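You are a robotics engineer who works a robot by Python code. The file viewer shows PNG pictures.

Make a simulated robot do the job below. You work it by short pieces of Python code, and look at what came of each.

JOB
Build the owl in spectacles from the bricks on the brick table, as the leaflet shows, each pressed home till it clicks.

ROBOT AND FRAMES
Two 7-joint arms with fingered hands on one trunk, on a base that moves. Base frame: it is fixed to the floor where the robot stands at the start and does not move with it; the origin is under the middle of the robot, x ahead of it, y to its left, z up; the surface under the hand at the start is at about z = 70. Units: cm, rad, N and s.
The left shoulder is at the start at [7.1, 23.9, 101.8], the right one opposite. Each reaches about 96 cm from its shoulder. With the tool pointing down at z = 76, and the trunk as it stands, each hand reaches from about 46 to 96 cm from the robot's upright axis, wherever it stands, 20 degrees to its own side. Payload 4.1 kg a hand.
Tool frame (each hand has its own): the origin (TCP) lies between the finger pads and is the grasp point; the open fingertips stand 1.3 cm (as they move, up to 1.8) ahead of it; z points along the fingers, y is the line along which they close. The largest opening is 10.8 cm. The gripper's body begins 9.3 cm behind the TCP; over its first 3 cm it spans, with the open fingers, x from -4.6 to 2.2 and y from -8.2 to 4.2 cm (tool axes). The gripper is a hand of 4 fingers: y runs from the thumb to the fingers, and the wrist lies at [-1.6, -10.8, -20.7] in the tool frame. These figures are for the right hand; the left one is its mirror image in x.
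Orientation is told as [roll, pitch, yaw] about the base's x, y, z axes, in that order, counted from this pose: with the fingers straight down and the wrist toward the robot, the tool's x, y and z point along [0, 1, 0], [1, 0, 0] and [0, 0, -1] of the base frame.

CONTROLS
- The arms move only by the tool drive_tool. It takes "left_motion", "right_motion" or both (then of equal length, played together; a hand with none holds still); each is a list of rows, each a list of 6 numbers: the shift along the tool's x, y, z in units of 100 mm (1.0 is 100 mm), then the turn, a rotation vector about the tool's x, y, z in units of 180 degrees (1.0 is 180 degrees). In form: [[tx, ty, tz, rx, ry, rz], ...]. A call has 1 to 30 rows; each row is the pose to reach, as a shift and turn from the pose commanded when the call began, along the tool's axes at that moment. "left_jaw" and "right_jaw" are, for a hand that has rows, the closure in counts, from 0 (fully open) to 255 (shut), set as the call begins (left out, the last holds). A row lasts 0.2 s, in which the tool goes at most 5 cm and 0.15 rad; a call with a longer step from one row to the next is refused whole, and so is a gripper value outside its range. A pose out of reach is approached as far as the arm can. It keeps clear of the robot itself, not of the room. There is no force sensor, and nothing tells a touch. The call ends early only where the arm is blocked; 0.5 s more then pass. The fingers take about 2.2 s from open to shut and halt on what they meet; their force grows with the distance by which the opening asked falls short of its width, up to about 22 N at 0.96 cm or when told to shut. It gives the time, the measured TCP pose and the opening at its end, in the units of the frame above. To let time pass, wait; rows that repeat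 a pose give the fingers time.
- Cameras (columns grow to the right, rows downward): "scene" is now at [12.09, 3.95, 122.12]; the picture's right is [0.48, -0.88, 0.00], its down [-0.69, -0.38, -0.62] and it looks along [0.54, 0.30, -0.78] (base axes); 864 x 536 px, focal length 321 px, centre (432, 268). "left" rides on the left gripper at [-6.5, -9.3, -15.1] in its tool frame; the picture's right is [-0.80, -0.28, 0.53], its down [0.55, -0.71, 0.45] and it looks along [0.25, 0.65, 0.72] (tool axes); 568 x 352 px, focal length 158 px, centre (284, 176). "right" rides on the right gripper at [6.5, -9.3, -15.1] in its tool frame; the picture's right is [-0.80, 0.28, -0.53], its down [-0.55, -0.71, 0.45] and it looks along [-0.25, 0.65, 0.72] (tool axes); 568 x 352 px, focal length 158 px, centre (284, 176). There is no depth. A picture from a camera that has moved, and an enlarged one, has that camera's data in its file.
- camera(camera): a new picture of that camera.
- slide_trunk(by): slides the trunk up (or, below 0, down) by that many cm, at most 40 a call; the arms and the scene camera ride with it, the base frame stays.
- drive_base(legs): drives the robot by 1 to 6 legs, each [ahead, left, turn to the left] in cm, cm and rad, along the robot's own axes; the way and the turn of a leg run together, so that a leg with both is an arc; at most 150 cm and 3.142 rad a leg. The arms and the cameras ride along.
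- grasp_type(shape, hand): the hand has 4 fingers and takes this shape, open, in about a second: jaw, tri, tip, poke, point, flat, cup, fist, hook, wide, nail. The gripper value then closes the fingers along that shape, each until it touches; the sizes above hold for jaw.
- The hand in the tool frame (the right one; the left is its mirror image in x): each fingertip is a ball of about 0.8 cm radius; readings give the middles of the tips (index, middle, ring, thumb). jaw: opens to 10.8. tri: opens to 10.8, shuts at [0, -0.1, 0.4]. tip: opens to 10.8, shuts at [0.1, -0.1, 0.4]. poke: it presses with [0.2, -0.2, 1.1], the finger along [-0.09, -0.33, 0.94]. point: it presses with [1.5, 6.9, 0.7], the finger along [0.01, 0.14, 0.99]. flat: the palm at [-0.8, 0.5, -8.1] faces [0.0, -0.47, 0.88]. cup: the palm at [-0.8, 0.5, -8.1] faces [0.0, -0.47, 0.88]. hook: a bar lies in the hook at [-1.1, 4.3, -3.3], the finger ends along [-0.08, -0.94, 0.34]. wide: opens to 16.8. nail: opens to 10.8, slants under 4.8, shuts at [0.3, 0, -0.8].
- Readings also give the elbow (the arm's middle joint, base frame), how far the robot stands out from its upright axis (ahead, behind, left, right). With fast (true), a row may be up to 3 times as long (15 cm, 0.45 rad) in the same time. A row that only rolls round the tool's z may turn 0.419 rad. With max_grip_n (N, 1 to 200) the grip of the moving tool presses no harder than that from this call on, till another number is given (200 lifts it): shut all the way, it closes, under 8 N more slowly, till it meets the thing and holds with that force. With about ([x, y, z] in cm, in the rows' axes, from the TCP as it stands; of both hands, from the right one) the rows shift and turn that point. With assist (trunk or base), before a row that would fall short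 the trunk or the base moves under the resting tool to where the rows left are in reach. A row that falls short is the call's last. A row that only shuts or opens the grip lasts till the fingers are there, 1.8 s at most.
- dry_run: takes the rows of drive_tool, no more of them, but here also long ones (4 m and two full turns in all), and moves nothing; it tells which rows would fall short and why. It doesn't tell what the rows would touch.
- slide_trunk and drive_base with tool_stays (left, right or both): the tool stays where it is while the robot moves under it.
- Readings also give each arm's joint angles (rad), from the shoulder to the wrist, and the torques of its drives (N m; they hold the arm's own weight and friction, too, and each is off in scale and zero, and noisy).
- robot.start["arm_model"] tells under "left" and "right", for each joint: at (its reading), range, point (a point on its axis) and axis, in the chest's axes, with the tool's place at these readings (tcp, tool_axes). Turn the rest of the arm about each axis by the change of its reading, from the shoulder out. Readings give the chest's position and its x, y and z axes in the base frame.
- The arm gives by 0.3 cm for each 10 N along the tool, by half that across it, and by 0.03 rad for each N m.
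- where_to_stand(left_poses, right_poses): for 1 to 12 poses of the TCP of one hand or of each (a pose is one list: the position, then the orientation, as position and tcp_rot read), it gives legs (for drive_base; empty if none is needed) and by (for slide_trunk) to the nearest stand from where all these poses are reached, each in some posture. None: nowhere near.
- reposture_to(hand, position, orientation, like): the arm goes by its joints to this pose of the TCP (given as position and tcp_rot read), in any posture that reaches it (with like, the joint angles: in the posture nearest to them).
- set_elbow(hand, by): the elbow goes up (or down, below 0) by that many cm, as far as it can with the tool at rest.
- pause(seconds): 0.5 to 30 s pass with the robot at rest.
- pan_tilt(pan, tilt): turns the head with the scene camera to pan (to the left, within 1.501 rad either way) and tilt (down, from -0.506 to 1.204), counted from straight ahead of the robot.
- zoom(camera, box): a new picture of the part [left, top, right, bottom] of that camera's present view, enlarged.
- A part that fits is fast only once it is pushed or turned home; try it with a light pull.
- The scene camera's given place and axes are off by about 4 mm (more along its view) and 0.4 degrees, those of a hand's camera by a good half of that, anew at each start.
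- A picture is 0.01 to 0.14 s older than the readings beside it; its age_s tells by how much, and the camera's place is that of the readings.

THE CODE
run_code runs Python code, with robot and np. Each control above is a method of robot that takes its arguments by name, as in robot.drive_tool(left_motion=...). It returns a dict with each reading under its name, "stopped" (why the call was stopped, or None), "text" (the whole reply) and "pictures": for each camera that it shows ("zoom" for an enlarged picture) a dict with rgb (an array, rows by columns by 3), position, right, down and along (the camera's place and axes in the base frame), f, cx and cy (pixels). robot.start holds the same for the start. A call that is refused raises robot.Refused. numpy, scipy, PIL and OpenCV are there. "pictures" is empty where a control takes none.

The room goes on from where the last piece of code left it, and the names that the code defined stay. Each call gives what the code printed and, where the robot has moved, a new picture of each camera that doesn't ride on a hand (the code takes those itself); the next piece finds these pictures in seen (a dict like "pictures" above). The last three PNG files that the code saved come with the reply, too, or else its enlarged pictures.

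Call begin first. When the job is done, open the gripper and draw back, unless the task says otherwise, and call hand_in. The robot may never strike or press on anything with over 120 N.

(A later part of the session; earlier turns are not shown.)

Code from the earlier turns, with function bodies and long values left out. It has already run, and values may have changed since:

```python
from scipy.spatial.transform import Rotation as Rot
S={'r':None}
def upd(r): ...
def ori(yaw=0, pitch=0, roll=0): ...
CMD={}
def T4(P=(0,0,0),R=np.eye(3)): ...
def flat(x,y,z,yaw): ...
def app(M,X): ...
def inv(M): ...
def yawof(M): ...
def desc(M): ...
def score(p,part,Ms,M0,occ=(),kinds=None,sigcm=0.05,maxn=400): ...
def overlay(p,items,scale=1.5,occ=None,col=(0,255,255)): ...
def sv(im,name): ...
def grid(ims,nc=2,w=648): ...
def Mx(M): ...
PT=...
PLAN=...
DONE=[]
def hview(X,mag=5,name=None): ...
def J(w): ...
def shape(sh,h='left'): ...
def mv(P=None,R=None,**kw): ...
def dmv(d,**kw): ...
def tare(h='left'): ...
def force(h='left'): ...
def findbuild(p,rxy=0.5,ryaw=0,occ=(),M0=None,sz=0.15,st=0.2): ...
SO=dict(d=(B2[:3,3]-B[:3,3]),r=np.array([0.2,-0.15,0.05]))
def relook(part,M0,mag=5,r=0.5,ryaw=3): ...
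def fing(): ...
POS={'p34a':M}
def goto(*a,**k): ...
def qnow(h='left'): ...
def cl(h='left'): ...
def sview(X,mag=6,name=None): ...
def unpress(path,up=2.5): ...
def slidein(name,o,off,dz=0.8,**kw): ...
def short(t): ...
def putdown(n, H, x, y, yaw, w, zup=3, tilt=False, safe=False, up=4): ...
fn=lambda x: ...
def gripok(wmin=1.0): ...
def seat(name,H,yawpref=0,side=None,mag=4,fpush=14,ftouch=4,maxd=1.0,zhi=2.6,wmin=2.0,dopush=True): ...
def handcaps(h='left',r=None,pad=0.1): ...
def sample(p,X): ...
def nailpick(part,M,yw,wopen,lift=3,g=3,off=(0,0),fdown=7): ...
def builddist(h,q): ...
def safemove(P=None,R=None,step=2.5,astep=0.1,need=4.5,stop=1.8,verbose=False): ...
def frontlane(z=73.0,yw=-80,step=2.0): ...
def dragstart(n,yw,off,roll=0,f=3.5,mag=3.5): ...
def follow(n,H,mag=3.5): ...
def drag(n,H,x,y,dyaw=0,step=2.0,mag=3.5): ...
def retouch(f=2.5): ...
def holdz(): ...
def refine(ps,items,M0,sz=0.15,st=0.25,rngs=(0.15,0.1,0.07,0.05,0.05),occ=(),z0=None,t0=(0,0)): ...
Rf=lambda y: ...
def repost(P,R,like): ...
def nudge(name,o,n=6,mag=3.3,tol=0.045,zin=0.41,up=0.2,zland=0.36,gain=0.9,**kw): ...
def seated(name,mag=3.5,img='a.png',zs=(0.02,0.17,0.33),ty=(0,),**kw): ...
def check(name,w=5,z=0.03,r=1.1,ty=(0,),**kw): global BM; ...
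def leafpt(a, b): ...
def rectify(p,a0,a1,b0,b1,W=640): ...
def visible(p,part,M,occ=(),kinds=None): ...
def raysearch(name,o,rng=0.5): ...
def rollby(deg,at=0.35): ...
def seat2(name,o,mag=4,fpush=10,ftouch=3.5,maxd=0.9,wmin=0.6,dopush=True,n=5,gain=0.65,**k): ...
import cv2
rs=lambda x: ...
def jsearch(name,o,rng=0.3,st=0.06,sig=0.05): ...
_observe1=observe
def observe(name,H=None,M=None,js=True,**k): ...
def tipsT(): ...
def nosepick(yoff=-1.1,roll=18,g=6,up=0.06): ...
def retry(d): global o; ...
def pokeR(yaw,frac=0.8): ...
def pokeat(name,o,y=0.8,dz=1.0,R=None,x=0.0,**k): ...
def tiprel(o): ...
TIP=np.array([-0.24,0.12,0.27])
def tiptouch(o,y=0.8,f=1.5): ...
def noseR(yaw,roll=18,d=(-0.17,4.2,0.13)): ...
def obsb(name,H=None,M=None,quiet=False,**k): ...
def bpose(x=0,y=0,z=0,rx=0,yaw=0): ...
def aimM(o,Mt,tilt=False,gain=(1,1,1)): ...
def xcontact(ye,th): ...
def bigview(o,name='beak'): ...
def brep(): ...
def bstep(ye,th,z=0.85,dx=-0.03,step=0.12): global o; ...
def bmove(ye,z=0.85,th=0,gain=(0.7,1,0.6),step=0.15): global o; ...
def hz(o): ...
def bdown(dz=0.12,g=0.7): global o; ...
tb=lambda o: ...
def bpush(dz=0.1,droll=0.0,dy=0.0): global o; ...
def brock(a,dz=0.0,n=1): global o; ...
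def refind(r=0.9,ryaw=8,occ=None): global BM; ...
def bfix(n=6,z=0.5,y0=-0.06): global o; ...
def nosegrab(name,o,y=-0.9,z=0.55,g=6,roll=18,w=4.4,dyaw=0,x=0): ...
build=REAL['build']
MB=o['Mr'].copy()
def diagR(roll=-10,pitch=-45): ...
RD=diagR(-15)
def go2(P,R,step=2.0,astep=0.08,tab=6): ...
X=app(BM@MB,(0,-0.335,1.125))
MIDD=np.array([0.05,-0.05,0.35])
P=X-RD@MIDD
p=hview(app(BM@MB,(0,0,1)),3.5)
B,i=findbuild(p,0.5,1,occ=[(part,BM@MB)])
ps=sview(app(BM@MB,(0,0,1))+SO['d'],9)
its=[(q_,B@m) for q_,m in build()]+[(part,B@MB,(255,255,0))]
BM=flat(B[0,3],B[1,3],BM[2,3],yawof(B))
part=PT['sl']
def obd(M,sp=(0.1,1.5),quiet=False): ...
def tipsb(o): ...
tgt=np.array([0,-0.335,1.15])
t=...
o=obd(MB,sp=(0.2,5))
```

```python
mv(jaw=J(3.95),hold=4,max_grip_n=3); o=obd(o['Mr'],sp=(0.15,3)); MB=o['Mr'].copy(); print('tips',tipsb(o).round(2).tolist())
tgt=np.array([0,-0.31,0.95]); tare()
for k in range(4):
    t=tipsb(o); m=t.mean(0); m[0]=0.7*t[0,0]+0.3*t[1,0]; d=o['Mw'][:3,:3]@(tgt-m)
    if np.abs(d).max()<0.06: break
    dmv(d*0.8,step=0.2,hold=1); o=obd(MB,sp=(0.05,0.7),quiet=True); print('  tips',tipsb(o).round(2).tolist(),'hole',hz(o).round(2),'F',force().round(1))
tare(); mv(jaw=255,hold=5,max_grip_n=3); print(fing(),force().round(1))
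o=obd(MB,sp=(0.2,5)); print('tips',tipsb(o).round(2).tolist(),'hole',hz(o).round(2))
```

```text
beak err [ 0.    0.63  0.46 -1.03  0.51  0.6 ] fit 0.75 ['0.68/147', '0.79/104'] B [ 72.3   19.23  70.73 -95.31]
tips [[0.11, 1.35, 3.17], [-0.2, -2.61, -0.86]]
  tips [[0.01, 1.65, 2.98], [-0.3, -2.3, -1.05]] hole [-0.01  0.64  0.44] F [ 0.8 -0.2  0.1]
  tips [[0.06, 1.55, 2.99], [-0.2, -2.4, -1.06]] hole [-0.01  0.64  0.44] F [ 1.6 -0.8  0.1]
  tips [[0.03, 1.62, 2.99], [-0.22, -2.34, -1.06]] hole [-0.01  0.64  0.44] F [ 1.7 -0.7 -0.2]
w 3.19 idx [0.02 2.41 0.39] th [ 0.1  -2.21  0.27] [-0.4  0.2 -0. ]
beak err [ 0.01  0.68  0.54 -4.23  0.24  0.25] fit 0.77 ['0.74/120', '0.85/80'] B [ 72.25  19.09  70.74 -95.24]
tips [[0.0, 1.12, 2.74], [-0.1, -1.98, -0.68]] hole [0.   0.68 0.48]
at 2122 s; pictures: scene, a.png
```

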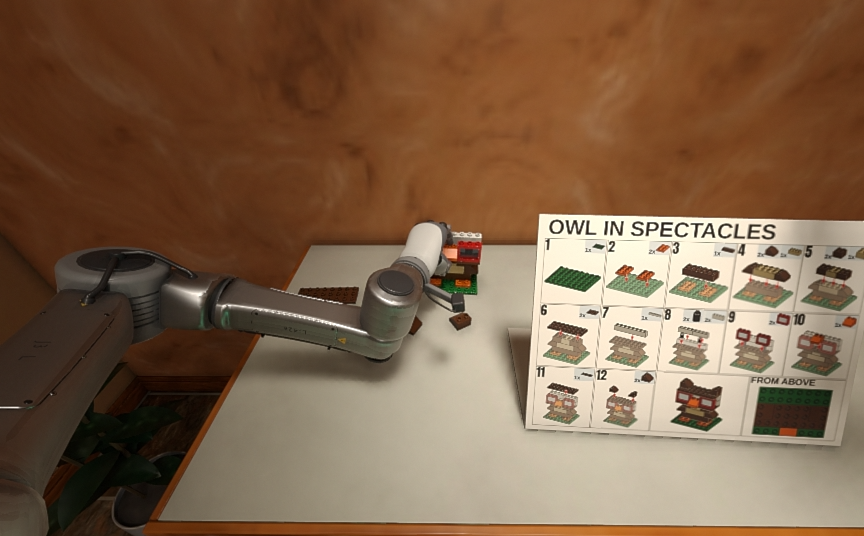

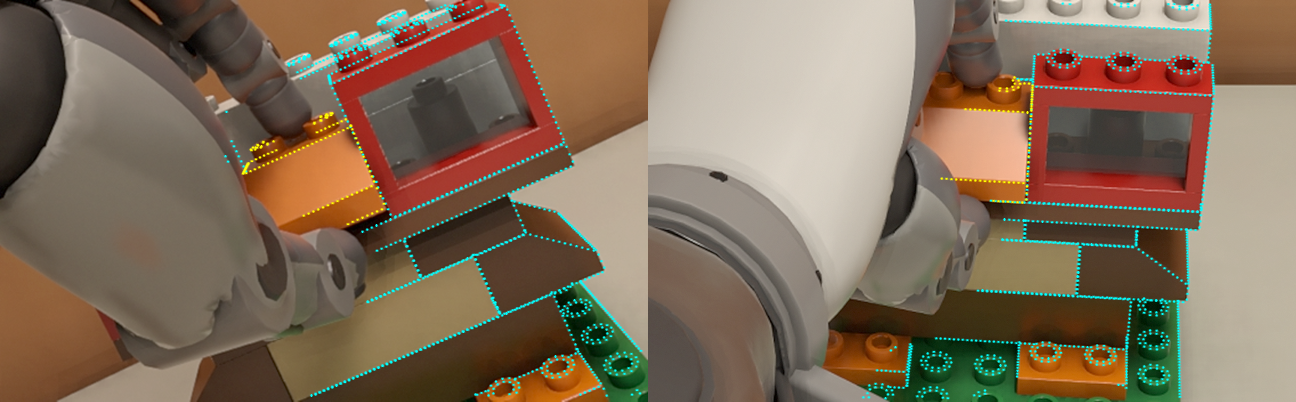

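```python
def dstep(dy,dz=0,dx=0,hold=0):
    global o
    dmv(BM[:3,:3]@np.array([dx,dy,dz]),step=0.1,hold=hold); F=force(); o=_observe1('beak',H=o['H'],mag=4,smag=10,sp=(0.15,3),search=0,quiet=True)
    print('hole',hz(o).round(2),'rot',o['e'][3:].round(1),'F',F.round(1),'tips',tipsb(o)[:,1:].round(2).tolist(),'w',S['r']['left_width'],'B',Mx(o['B'])[[0,1,5]].round(2)); return F
dstep(-0.2,0.05,hold=1); dstep(-0.2,0.0,hold=1)
```

```text
hole [0.01 0.52 0.51] rot [-4.2 -0.3 -0.9] F [-0.9  0.5  0.2] tips [[1.13, 2.73], [-1.97, -0.69]] w 3.19 B [ 72.27  19.12 -95.14]
hole [0.   0.41 0.51] rot [-4.3  0.5 -0. ] F [-0.5  1.   0.3] tips [[1.14, 2.72], [-1.96, -0.71]] w 3.27 B [ 72.25  19.08 -95.09]
at 2124 s; pictures: scene, a.png
```

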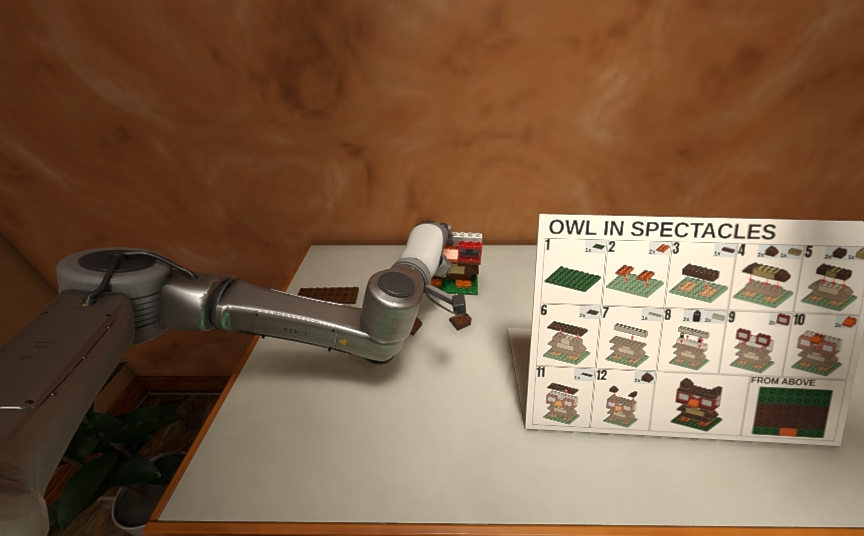

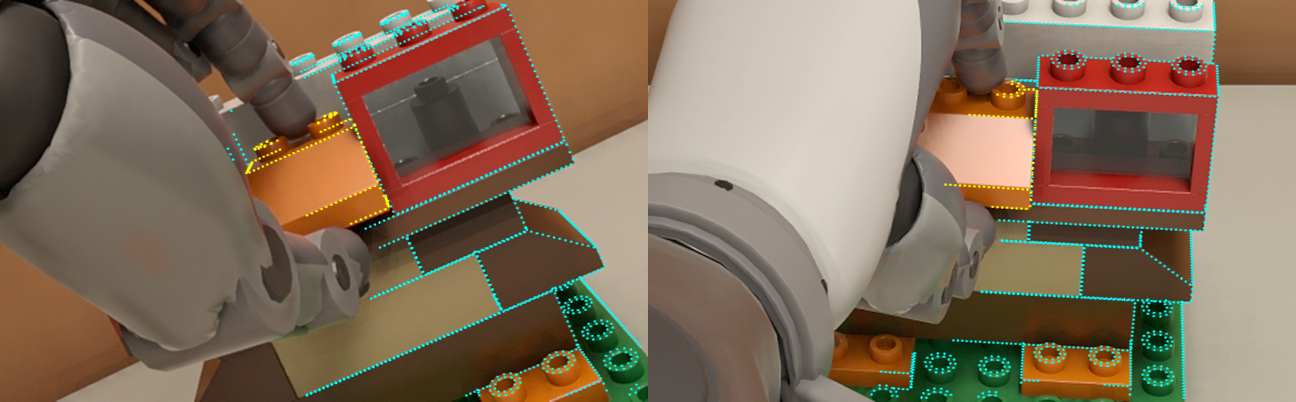

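```python
for k in range(6):
    h=hz(o)
    if h[1]<0.09: break
    dstep(-min(0.15,0.8*(h[1]-0.03)),0.5*(0.47-h[2]),hold=1)
```

```text
hole [-0.01  0.27  0.51] rot [-4.1 -0.1 -1.5] F [-0.5  0.3  0.3] tips [[1.14, 2.72], [-1.98, -0.69]] w 3.21 B [ 72.15  19.07 -94.97]
hole [-0.01  0.15  0.51] rot [-4.5 -0.4 -1.6] F [-0.2 -0.  -0. ] tips [[1.13, 2.72], [-1.96, -0.72]] w 3.26 B [ 72.25  19.15 -95.  ]
hole [-0.01  0.04  0.5 ] rot [-4.1 -0.5 -1.6] F [-0.6  0.2  0.1] tips [[1.15, 2.73], [-1.96, -0.69]] w 3.16 B [ 72.2   19.1  -95.02]
at 2127 s; pictures: scene, a.png
```

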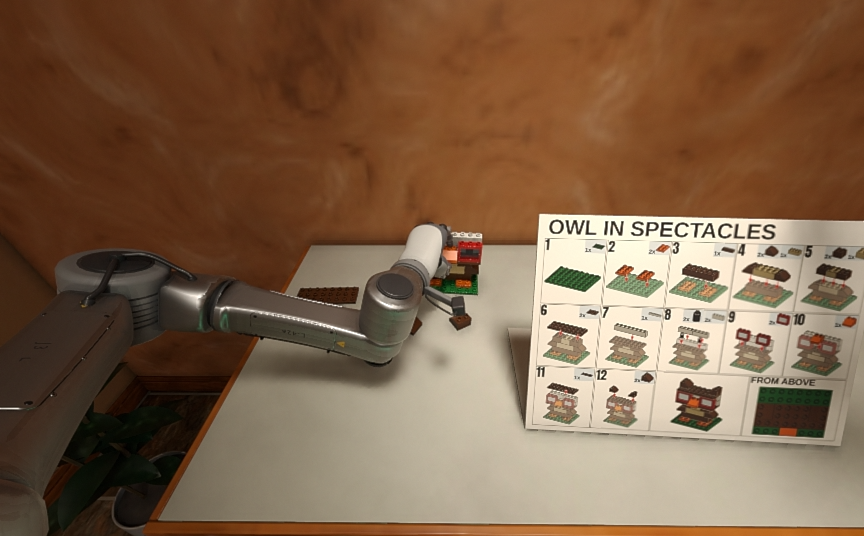

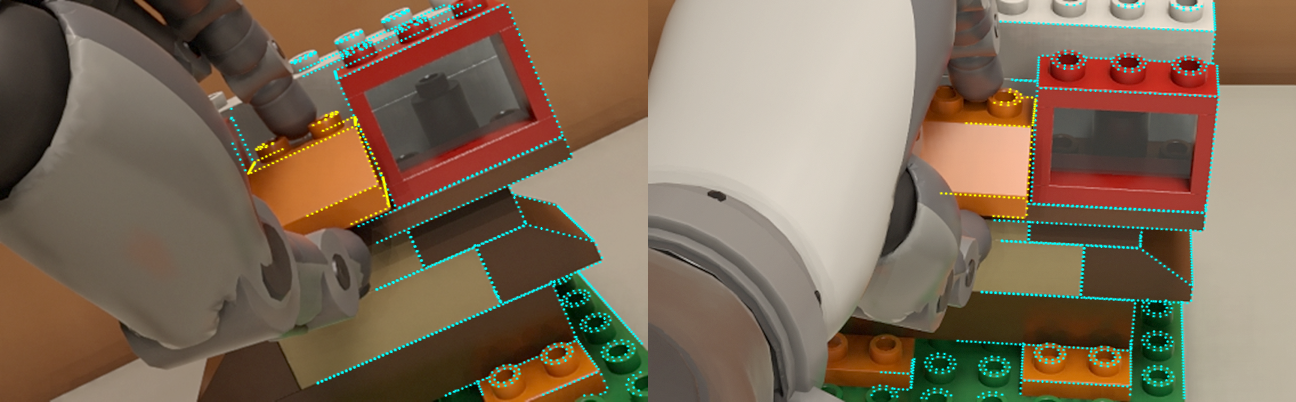

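```python
tare()
for k in range(5):
    h=hz(o); F=dstep(-0.5*h[1] if h[2]>0.4 else 0,-0.1)
    if F[2]>3: break
```

```text
hole [0.   0.04 0.4 ] rot [-4.7  0.2 -0.5] F [-0.4  0.5  0.5] tips [[1.12, 2.73], [-1.96, -0.71]] w 3.21 B [ 72.19  19.13 -95.  ]
hole [0.   0.02 0.39] rot [-4.9  0.3  0. ] F [ 1.  -0.7  2.3] tips [[1.11, 2.7], [-1.95, -0.77]] w 3.17 B [ 72.18  19.13 -95.03]
hole [0.   0.02 0.33] rot [-6.7  0.2  0.2] F [ 1.3 -0.6  2.5] tips [[1.09, 2.66], [-1.77, -0.77]] w 3.1 B [ 72.04  19.12 -94.97]
hole [ 0.   -0.05  0.31] rot [-9.   0.3  0.1] F [0.7 0.6 5. ] tips [[1.08, 2.64], [-1.64, -0.91]] w 3.1 B [ 72.06  19.18 -94.97]
at 2130 s; pictures: scene, a.png
```

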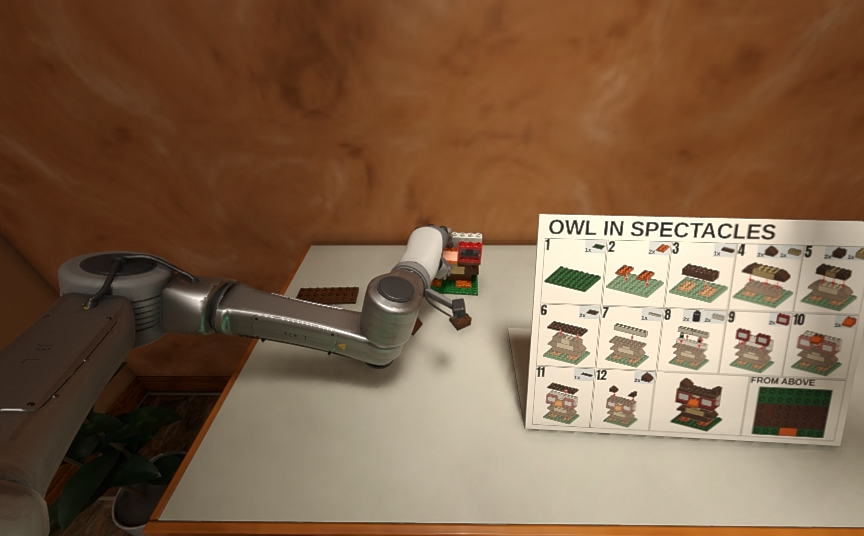

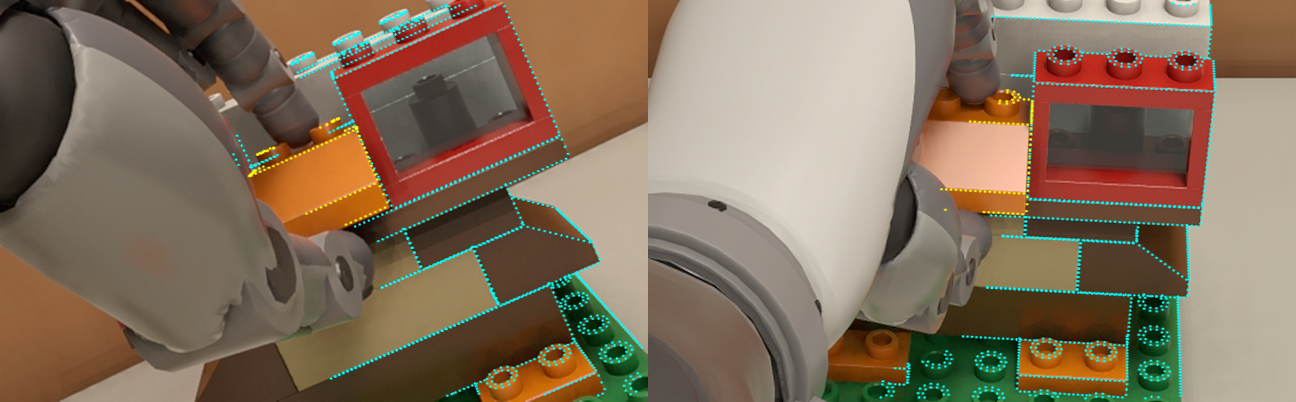

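```python
for k in range(4):
    F=dstep(-0.12,-0.04)
    if o['e'][3]>-2.5: break
```

```text
hole [ 0.02 -0.12  0.33] rot [-9.1 -0.2  0.1] F [ 0.8 -0.2  4.6] tips [[1.19, 2.69], [-1.58, -0.96]] w 3.1 B [ 72.07  19.19 -94.92]
hole [ 0.03 -0.15  0.34] rot [-8.6 -0.5  0. ] F [ 1.4 -0.5  4.9] tips [[1.22, 2.65], [-1.58, -0.97]] w 3.09 B [ 72.01  19.18 -94.85]
hole [ 0.02 -0.17  0.35] rot [-8.2 -0.4 -0.4] F [ 1.4 -0.2  5.4] tips [[1.16, 2.62], [-1.52, -0.89]] w 3.2 B [ 71.88  19.28 -94.86]
hole [ 0.02 -0.13  0.33] rot [-8.2 -0.3 -0.4] F [ 3.1 -1.4  5.7] tips [[1.14, 2.61], [-1.54, -0.9]] w 3.2 B [ 71.71  19.21 -94.86]
at 2133 s; pictures: scene, a.png
```

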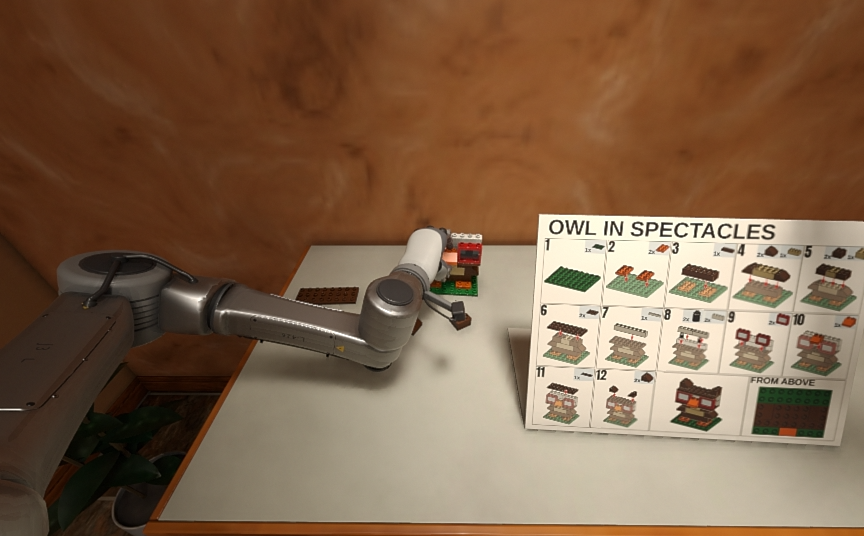

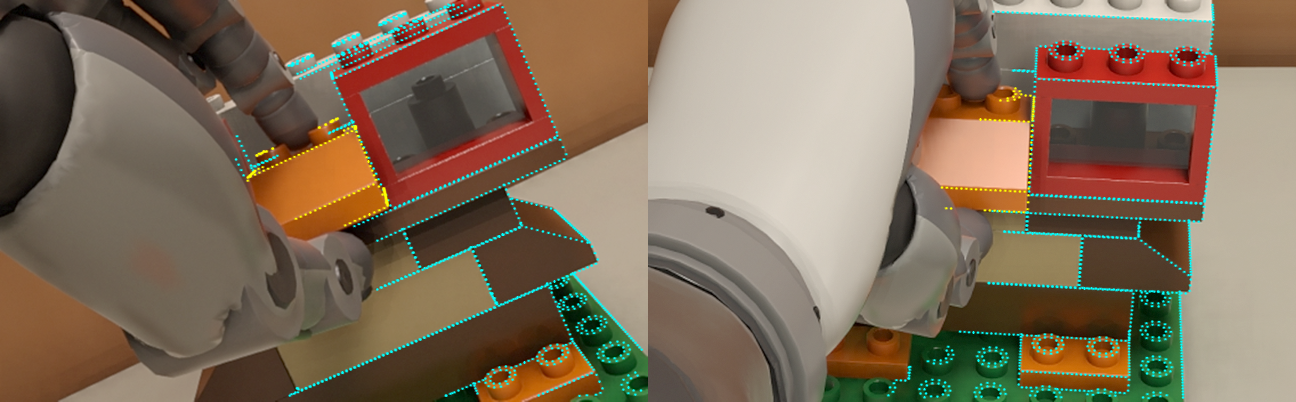

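```python
print(fing(),S['r']['left_width'],J(3.6))
u=RD[:,1]
mv(CMD['left'][0]-0.12*u,jaw=J(3.62),hold=3,max_grip_n=15); print(fing())
F=dstep(0,0)
```

```text
w 3.20 idx [0.01 2.52 0.38] th [ 0.09 -1.9   0.32] 3.2 169.6046511627907
w 3.77 idx [0.03 2.94 0.39] th [ 0.11 -2.1   0.31]
hole [ 0.05 -0.37  0.11] rot [-7.  -1.3 -0.4] F [ 0.6 -0.8  3.5] tips [[1.57, 2.89], [-1.71, -1.15]] w 3.8 B [ 71.79  19.16 -94.87]
at 2135 s; pictures: scene, a.png
```

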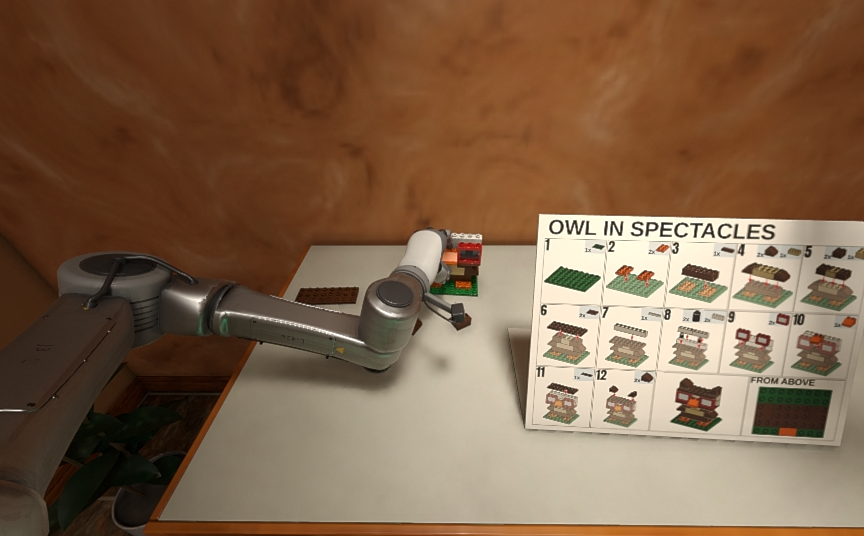

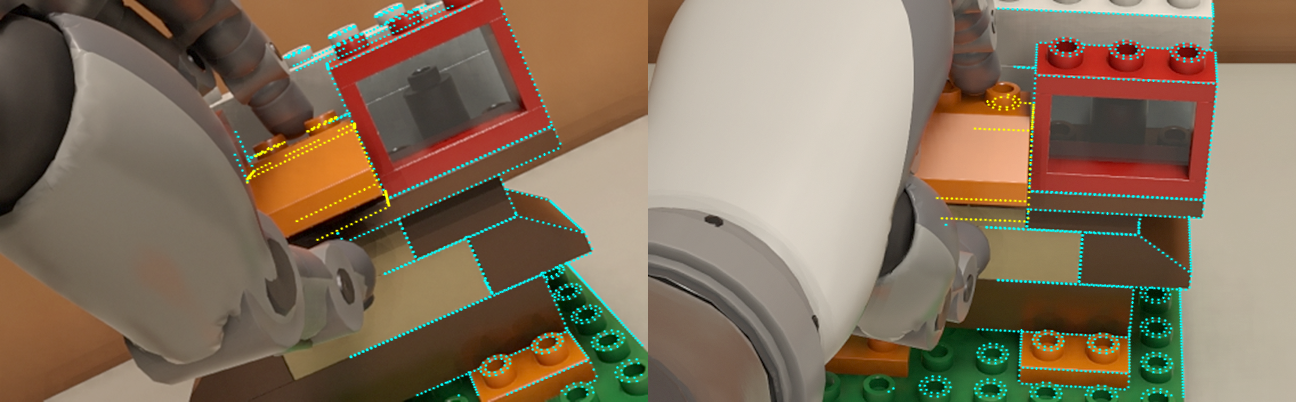

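```python
def holepose(y,z,rx):
    tr=PLAN['beak'][1]; return T4(tr[:3,3]+[0,0.8+y,z],Rot.from_euler('x',rx,degrees=True).as_matrix())@T4((0,-0.8,0))
def obh(o,ys=np.arange(-0.3,0.31,0.05),zs=np.arange(0,0.56,0.05),ts=np.arange(-18,8.1,1.5),**k):
    o=_observe1('beak',M=o['Mr'],mag=4,smag=10,sp=(0.1,1),search=0,quiet=True)
    cs=[(y,z,t) for y in ys for z in zs for t in ts]; Ms=[holepose(*c) for c in cs]; tot=0
    for pic,Bq in zip(o['pics'],(o['B'],o['Bs'])):
        tot=tot+score(pic,part,[Bq@m for m in Ms],Bq@holepose(0,0.3,-6),[(q_,Bq@m) for q_,m in build()],sigcm=0.04,maxn=200)
    i=np.argsort(-tot)[:3]; o=_observe1('beak',M=Ms[i[0]],mag=4,smag=10,sp=(0.08,1.5),search=0,quiet=True)
    print('best',np.round(cs[i[0]],2),round(tot[i[0]],2),'-> hole',hz(o).round(2),'rot',o['e'][3:].round(1),'tips',tipsb(o)[:,1:].round(2).tolist(),'F',force().round(1),'B',Mx(o['B'])[[0,1,5]].round(2)); return o
o=obh(o)
```

```text
best [ -0.1   0.3 -10.5] 1.2 -> hole [ 0.02 -0.12  0.31] rot [-10.1  -0.2  -0. ] tips [[1.19, 2.69], [-1.87, -1.53]] F [ 0.6 -0.8  3.5] B [ 71.8   19.15 -94.88]
at 2135 s; pictures: a.png
```

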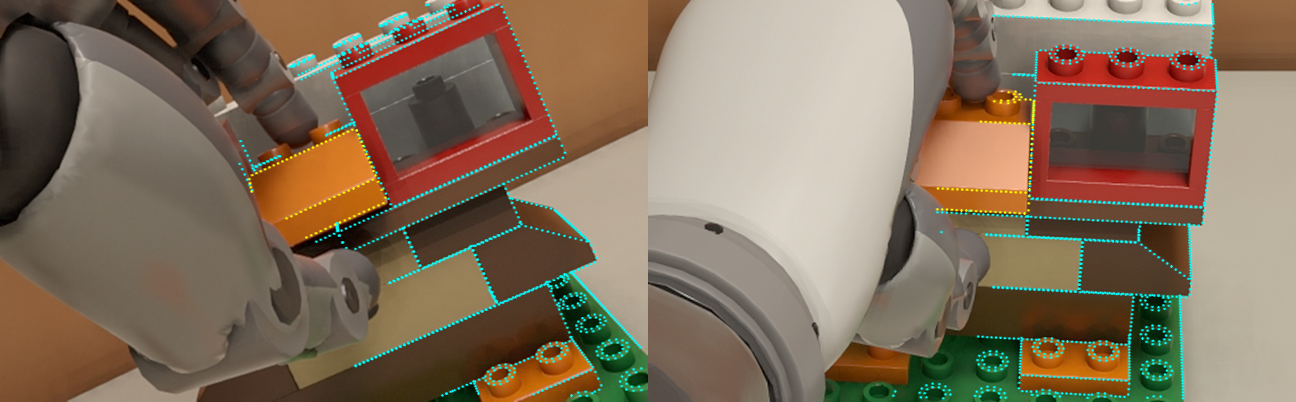

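```python
def pstep(dy,dz):
    global o
    dmv(BM[:3,:3]@np.array([0,dy,dz]),step=0.1); r=o['e'][3]; h=hz(o)
    o=obh(o,ys=np.arange(-0.2,0.11,0.05),zs=np.arange(max(h[2]-0.35,-0.05),h[2]+0.11,0.05),ts=np.arange(r-3,r+9.1,1.5)); return force()
for k in range(4):
    F=pstep(-0.1,-0.03)
    if o['e'][3]>-3.5: break
```

```text
best [ -0.05   0.26 -10.09] 1.18 -> hole [ 0.02 -0.08  0.29] rot [-9.7 -0.5 -0.2] tips [[1.17, 2.67], [-2.04, -1.46]] F [ 1.  -0.8  5. ] B [ 71.86  19.19 -94.83]
best [-0.05  0.2  -3.7 ] 1.15 -> hole [ 0.01 -0.09  0.22] rot [-3.9  0.1 -0.1] tips [[1.12, 2.67], [-2.19, -1.04]] F [ 1.8 -0.7  5.3] B [ 71.85  19.18 -94.86]
best [-0.1   0.2   5.06] 1.14 -> hole [-0.   -0.08  0.18] rot [ 4.6  0.3 -0. ] tips [[1.36, 2.54], [-2.47, -0.63]] F [ 1.5 -0.4  4.5] B [ 71.89  19.25 -94.81]
at 2137 s; pictures: scene, a.png
```

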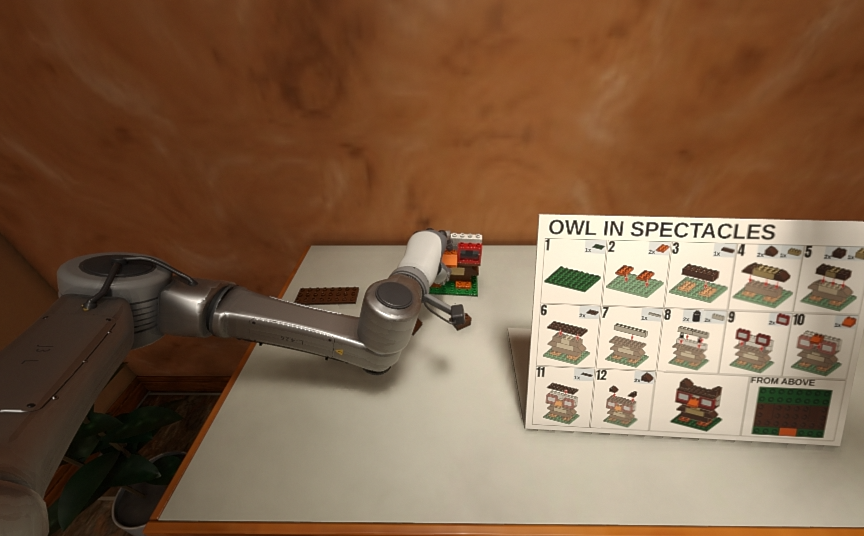

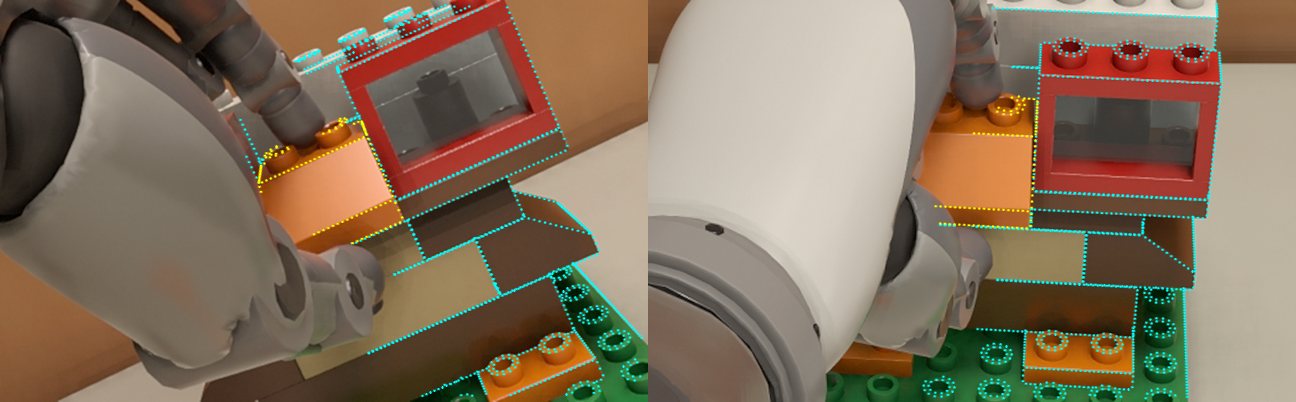

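```python
def pstep(dy,dz):
    global o
    dmv(BM[:3,:3]@np.array([0,dy,dz]),step=0.1); r=o['e'][3]; h=hz(o)
    o=obh(o,ys=np.arange(-0.15,0.06,0.05),zs=np.arange(max(h[2]-0.25,-0.05),h[2]+0.06,0.04),ts=np.arange(r-7.5,r+7.6,1.5)); return force()
F=pstep(0.12,-0.08)
for k in range(6):
    F=pstep(float(np.clip(0.02*o['e'][3],-0.08,0.08))+0.02,-0.12)
    if F[2]>11: break
print(cl())
```

```text
best [0.   0.15 4.64] 1.17 -> hole [ 0.02 -0.01  0.11] rot [ 4.  -0.5 -0.4] tips [[1.35, 2.48], [-2.45, -0.74]] F [-1.2  1.6  4.6] B [ 71.88  19.22 -94.82]
best [-0.05  0.15  1.04] 1.18 -> hole [ 0.01 -0.06  0.1 ] rot [-0.1 -0.2 -0.3] tips [[1.43, 2.45], [-2.21, -1.06]] F [0.2 0.3 4.8] B [ 71.82  19.22 -94.81]
best [ 0.    0.07 -0.08] 1.17 -> hole [ 0.02 -0.01  0.07] rot [-0.5 -0.3 -0.2] tips [[1.38, 2.43], [-2.23, -1.17]] F [ 1.7 -1.3  5.1] B [ 71.8   19.17 -94.75]
best [ 0.    0.11 -0.49] 1.14 -> hole [ 0.  -0.   0.1] rot [-0.7  0.4  0. ] tips [[1.41, 2.32], [-2.21, -1.21]] F [ 0.  -0.5  6.6] B [ 71.81  19.16 -94.74]
best [ 0.    0.03 -2.23] 1.18 -> hole [ 0.01 -0.04  0.02] rot [-2.6 -0.  -0.1] tips [[1.39, 2.31], [-2.05, -1.33]] F [ 1.1 -0.8  7.8] B [ 71.78  19.18 -94.75]
best [-0.05  0.03 -1.15] 1.17 -> hole [ 0.01 -0.06  0.02] rot [-1.7  0.2  0.1] tips [[1.45, 2.36], [-2.08, -1.31]] F [0.8 0.9 8.9] B [ 71.78  19.18 -94.74]
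best [-0.05 -0.01 -1.73] 1.19 -> hole [ 0.   -0.06  0.01] rot [-1.7  0.1 -0.2] tips [[1.42, 2.28], [-2.15, -1.3]] F [ 0.1  1.3 11.5] B [ 71.81  19.17 -94.8 ]
{'leaf': (np.float64(7.3), 'hand'), 'wall': np.float64(21.7), 'table': np.float64(-0.0)}
at 2142 s; pictures: scene, a.png
```

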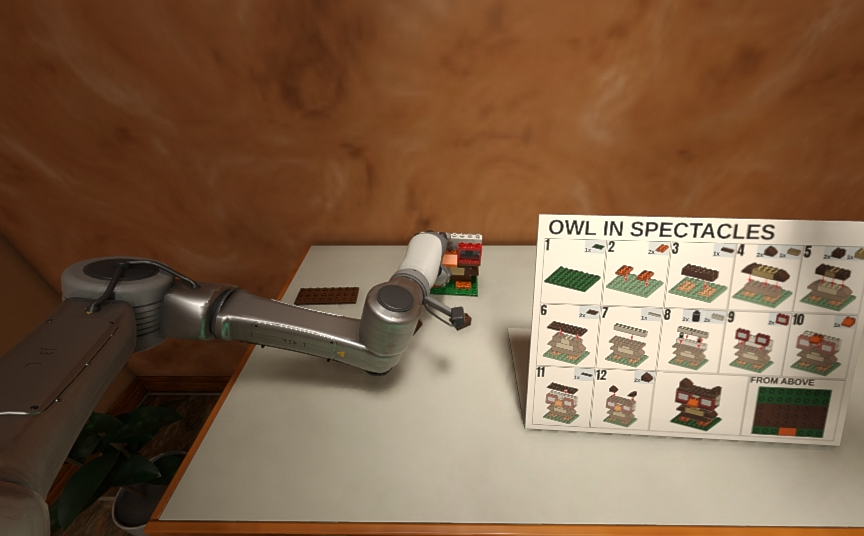

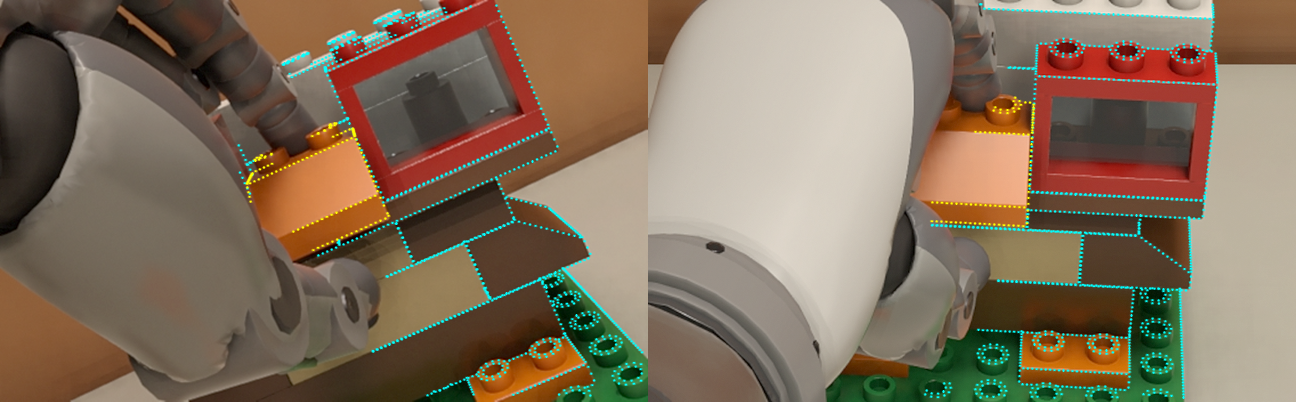

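```python
dmv((0,0,0.55),step=0.15); mv(jaw=J(4.8),hold=3); dmv(-1.5*RD[:,2]+[0,0,0.2],step=0.4); dmv(-2.5*RD[:,2]+[0,0,0.8],step=1.0,hold=1)
o=obh(o,ys=np.arange(-0.15,0.06,0.05),zs=np.arange(-0.05,0.3,0.04),ts=np.arange(-6,6.1,1.0))
```

```text
best [-0.1  -0.01 -1.  ] 1.35 -> hole [-0.   -0.09 -0.  ] rot [-0.5 -0.2 -0.3] tips [[-0.76, 6.54], [-5.28, 2.11]] F [-1.1  0.6  0.6] B [ 71.48  19.13 -94.93]
at 2148 s; pictures: scene, a.png
```

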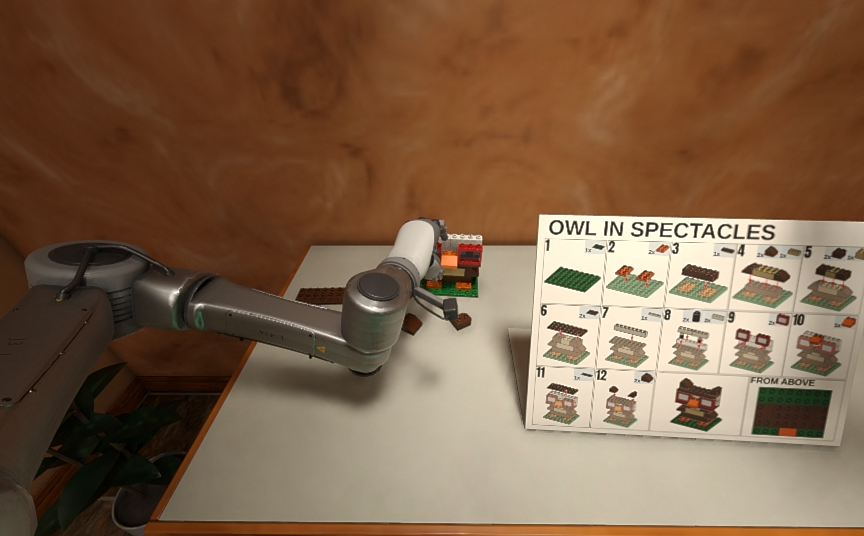

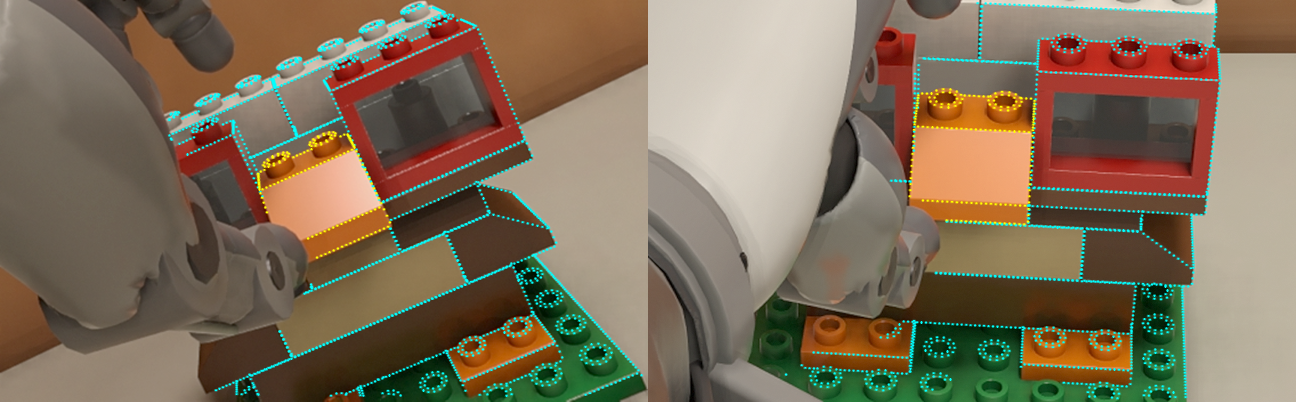

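```python
go2((63,23,88),RD); go2((63,24,88),ori(-60,-15,0)); go2((66,20,86),ori(yawof(BM)))
shape('poke'); mv(hold=4); print(np.array(S['r']['left_fingertips']).round(2))
R=pokeR(yawof(BM),0.7); go2(app(BM@PLAN['beak'][1],(0,0.75,3.04+3.0))-R@TIP,R,step=1.5); mv(hold=1)
refind(r=0.6,ryaw=2,occ=[(part,BM@PLAN['beak'][1])])
o=observe('beak',M=PLAN['beak'][1],mag=4,sp=(0.15,2),smag=9); print(tiprel(o).round(2),np.array(S['r']['left_fingertips'])[0].round(2))
```

```text
{'leaf': (np.float64(12.4), 'hand'), 'wall': np.float64(26.4), 'table': np.float64(9.8)} [ 1.37  0.88 -1.49  2.33 -0.1  -1.42  1.94] elbow [43.8 65.2 95.4] [-0.04 -0.17  0.05]
{'leaf': (np.float64(14.6), 'hand'), 'wall': np.float64(21.3), 'table': np.float64(18.8)} [ 2.12  1.04 -2.12  2.1   1.03 -0.1   1.01] elbow [ 36.8  63.6 118.5] [-0.01 -0.2  -0.14]
{'leaf': (np.float64(11.5), 'hand'), 'wall': np.float64(15.1), 'table': np.float64(17.0)} [ 2.23  0.57 -2.52  1.42  0.4   0.86  1.41] elbow [ 41.6  47.  120.3] [ 0.05  0.05 -0.05]
[[-0.29  0.16  0.36]
 [ 0.94 -0.35 -5.06]
 [ 2.74 -0.76 -5.95]
 [-0.62 -0.26 -4.46]]
{'leaf': (np.float64(15.3), 'hand'), 'wall': np.float64(9.9), 'table': np.float64(14.8)} [ 1.98  0.62 -2.31  1.25  0.39  0.96  1.38] elbow [ 45.5  51.  112.5] [-0.08 -0.24 -0.04]
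build pos [71.521 19.105 70.727] rpy [  0.52   0.2  -94.63] 0.54
beak err [ 0.01 -0.03  0.01 -0.7   0.2  -0.38] fit 0.72 ['0.80/172', '0.90/185'] B [ 71.52  19.08  70.73 -94.67]
[0.14 0.75 5.9 ] [-0.29  0.16  0.36]
at 2171 s; pictures: scene, a.png
```

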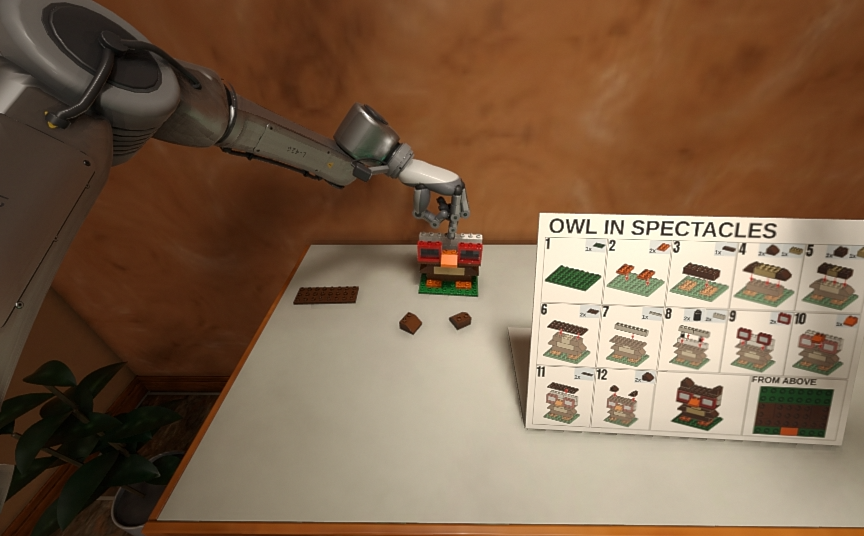

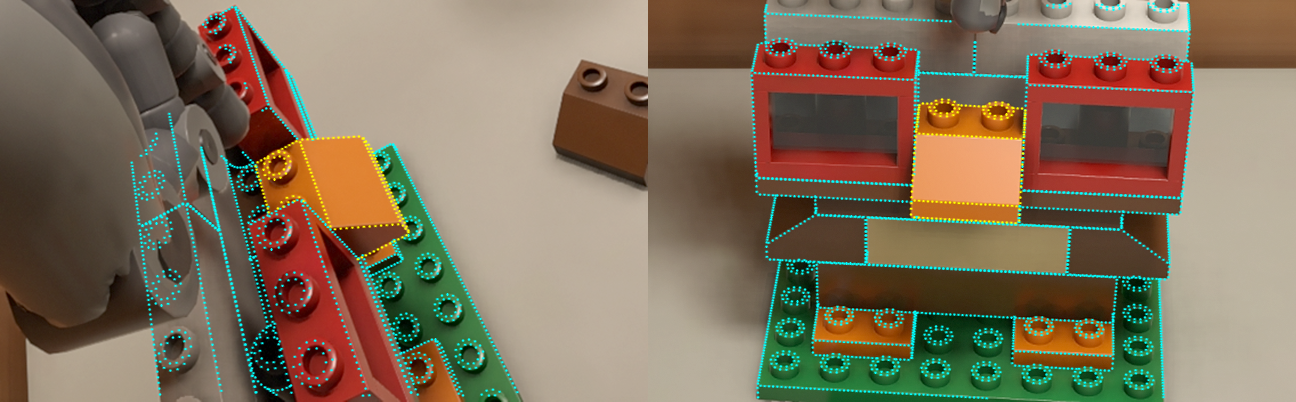

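```python
t=tiprel(o); dmv(o['Mw'][:3,:3]@(np.array([0,0.8,3.04+0.7])-t),step=0.6,hold=1); o=observe('beak',M=o['Mr'],mag=4,sp=(0.05,1),smag=9,js=False,search=0,quiet=True)
t=tiprel(o); print(t.round(2)); dmv(o['Mw'][:3,:3]@((np.array([0,0.8,3.04+0.25])-t)*[0.7,0.7,1]),step=0.3,hold=1); tare(); z0=CMD['left'][0][2]
for k in range(10):
    dmv((0,0,-0.2)); F=force(); print(round(CMD['left'][0][2]-z0,2),F.round(1),np.array(S['r']['left_fingertips'])[0].round(2))
    if F[2]>16 or np.hypot(F[0],F[1])>0.3*F[2]+2: break
dmv((0,0,z0-CMD['left'][0][2]+0.3),step=0.3); dmv((0,0,3.5),step=1,hold=1)
refind(r=0.6,ryaw=2,occ=[(part,BM@PLAN['beak'][1])]); o=observe('beak',M=PLAN['beak'][1],mag=4,sp=(0.15,2),smag=9)
```

```text
[0.   0.84 3.71]
-0.2 [-0.1  0.4 -0.5] [-0.29  0.16  0.36]
-0.4 [0.1 0.3 0.1] [-0.35  0.03  0.23]
-0.6 [-0.1 -0.2  2.9] [-0.25  0.11  0.23]
-0.8 [-0.3 -0.5  4.6] [-0.25  0.11  0.23]
-1.0 [-0.4 -2.   5.6] [-0.42 -0.67 -0.04]
-1.2 [-0.9 -4.3 10.2] [-0.42 -0.67 -0.04]
-1.4 [-1.7  0.2 14. ] [-0.45 -0.75  0.11]
-1.6 [-2.7  1.5 17.4] [-0.33 -0.56  0.1 ]
build pos [71.464 18.673 70.661] rpy [  0.55   0.18 -93.64] 0.52
beak err [ 0.   -0.02  0.   -0.61  0.35 -0.22] fit 0.72 ['0.84/171', '0.87/184'] B [ 71.47  18.63  70.64 -93.73]
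at 2181 s; pictures: scene, a.png
```

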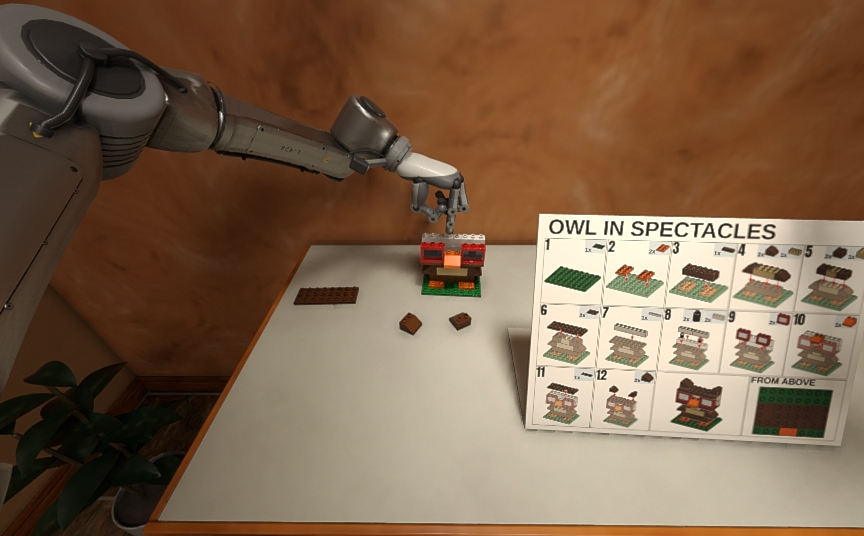

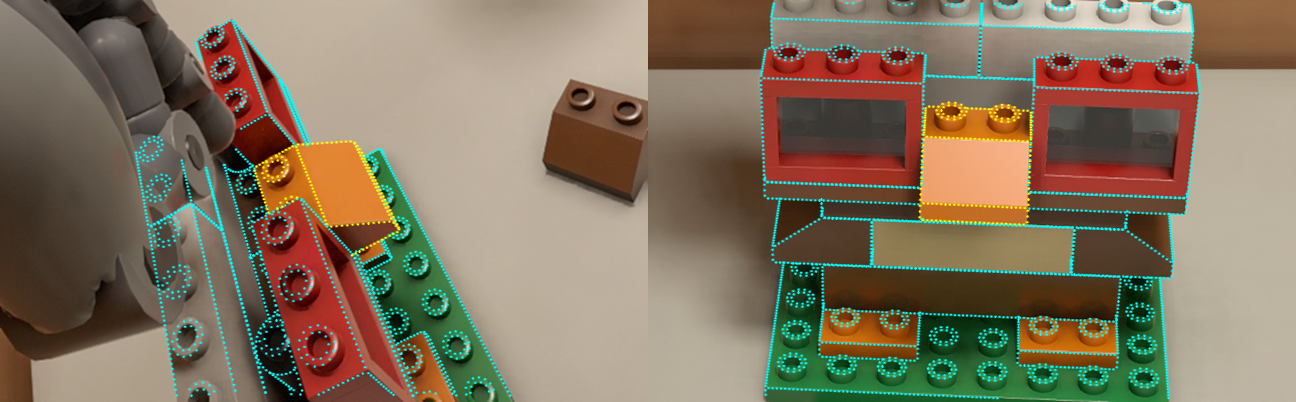

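```python
DONE.append('beak')
go2((66,24,94),ori(-75,0,0),step=2.5); go2((54,42,98),ori(-45,0,0),step=3)
```

```text
{'leaf': (np.float64(16.5), 'hand'), 'wall': np.float64(17.2), 'table': np.float64(25.0)} [ 2.22  0.83 -2.23  1.45 -0.14  0.77  2.09] elbow [ 38.7  56.  121.3] [-0.15  0.02  0.06]
{'leaf': (np.float64(30.7), 'hand'), 'wall': np.float64(29.1), 'table': np.float64(28.8)} [ 2.53  1.42 -2.33  1.91 -0.79  0.76  2.9 ] elbow [ 22.2  72.7 121.6] [-0.19 -0.11  0.01]
at 2190 s; pictures: scene
```

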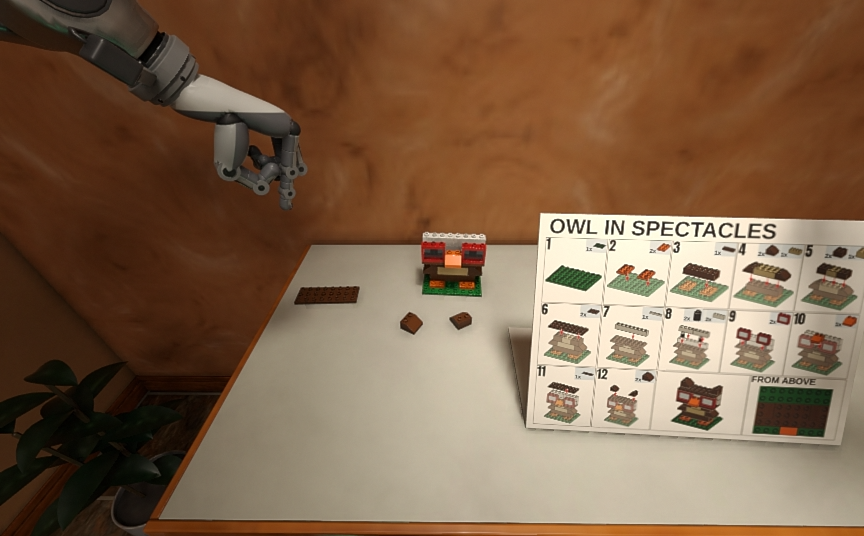

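```python
repost(np.array([56,44,95.]),ori(-30),[1.5,1.3,-1.2,2.2,1.4,-1.2,0.8]); print(qnow().round(2),cl())
shape('nail'); M=POS['p38']; part=PT['p38']; yw=yawof(M)+90
safemove((M[0,3],M[1,3],80),ori(yw),need=3); mv((M[0,3],M[1,3],75),jaw=J(5.25),hold=2)
M,info,p=relook(part,M,mag=3.2,r=0.7); print(desc(M),info['good'],cl(),qnow().round(2)); sv(overlay(p,[(part,M)],1.5),'a.png')
```

```text
left T [56.02 43.96 94.85] rpy [  0.3  -0.1 -30. ] w 0.01 elbow [ 28.  78. 108.] q [ 1.56  1.48 -1.03  2.3   1.62 -1.19  0.75]
[ 1.56  1.48 -1.03  2.3   1.62 -1.19  0.75] {'leaf': (np.float64(32.5), 'hand'), 'wall': np.float64(27.1), 'table': np.float64(26.0)}
safemove ok: least leaflet 26.6 wall 17.1 q [ 1.33  1.22 -1.23  2.16  1.   -1.31  1.37]
pos [66.472 45.176 70.046] rpy [  0.07   0.05 -87.96] 0.7328764785409854 {'leaf': (np.float64(26.6), 'hand'), 'wall': np.float64(17.2), 'table': np.float64(6.0)} [ 1.26  1.19 -1.3   2.16  0.88 -1.26  1.41]
at 2201 s; pictures: scene, a.png
```

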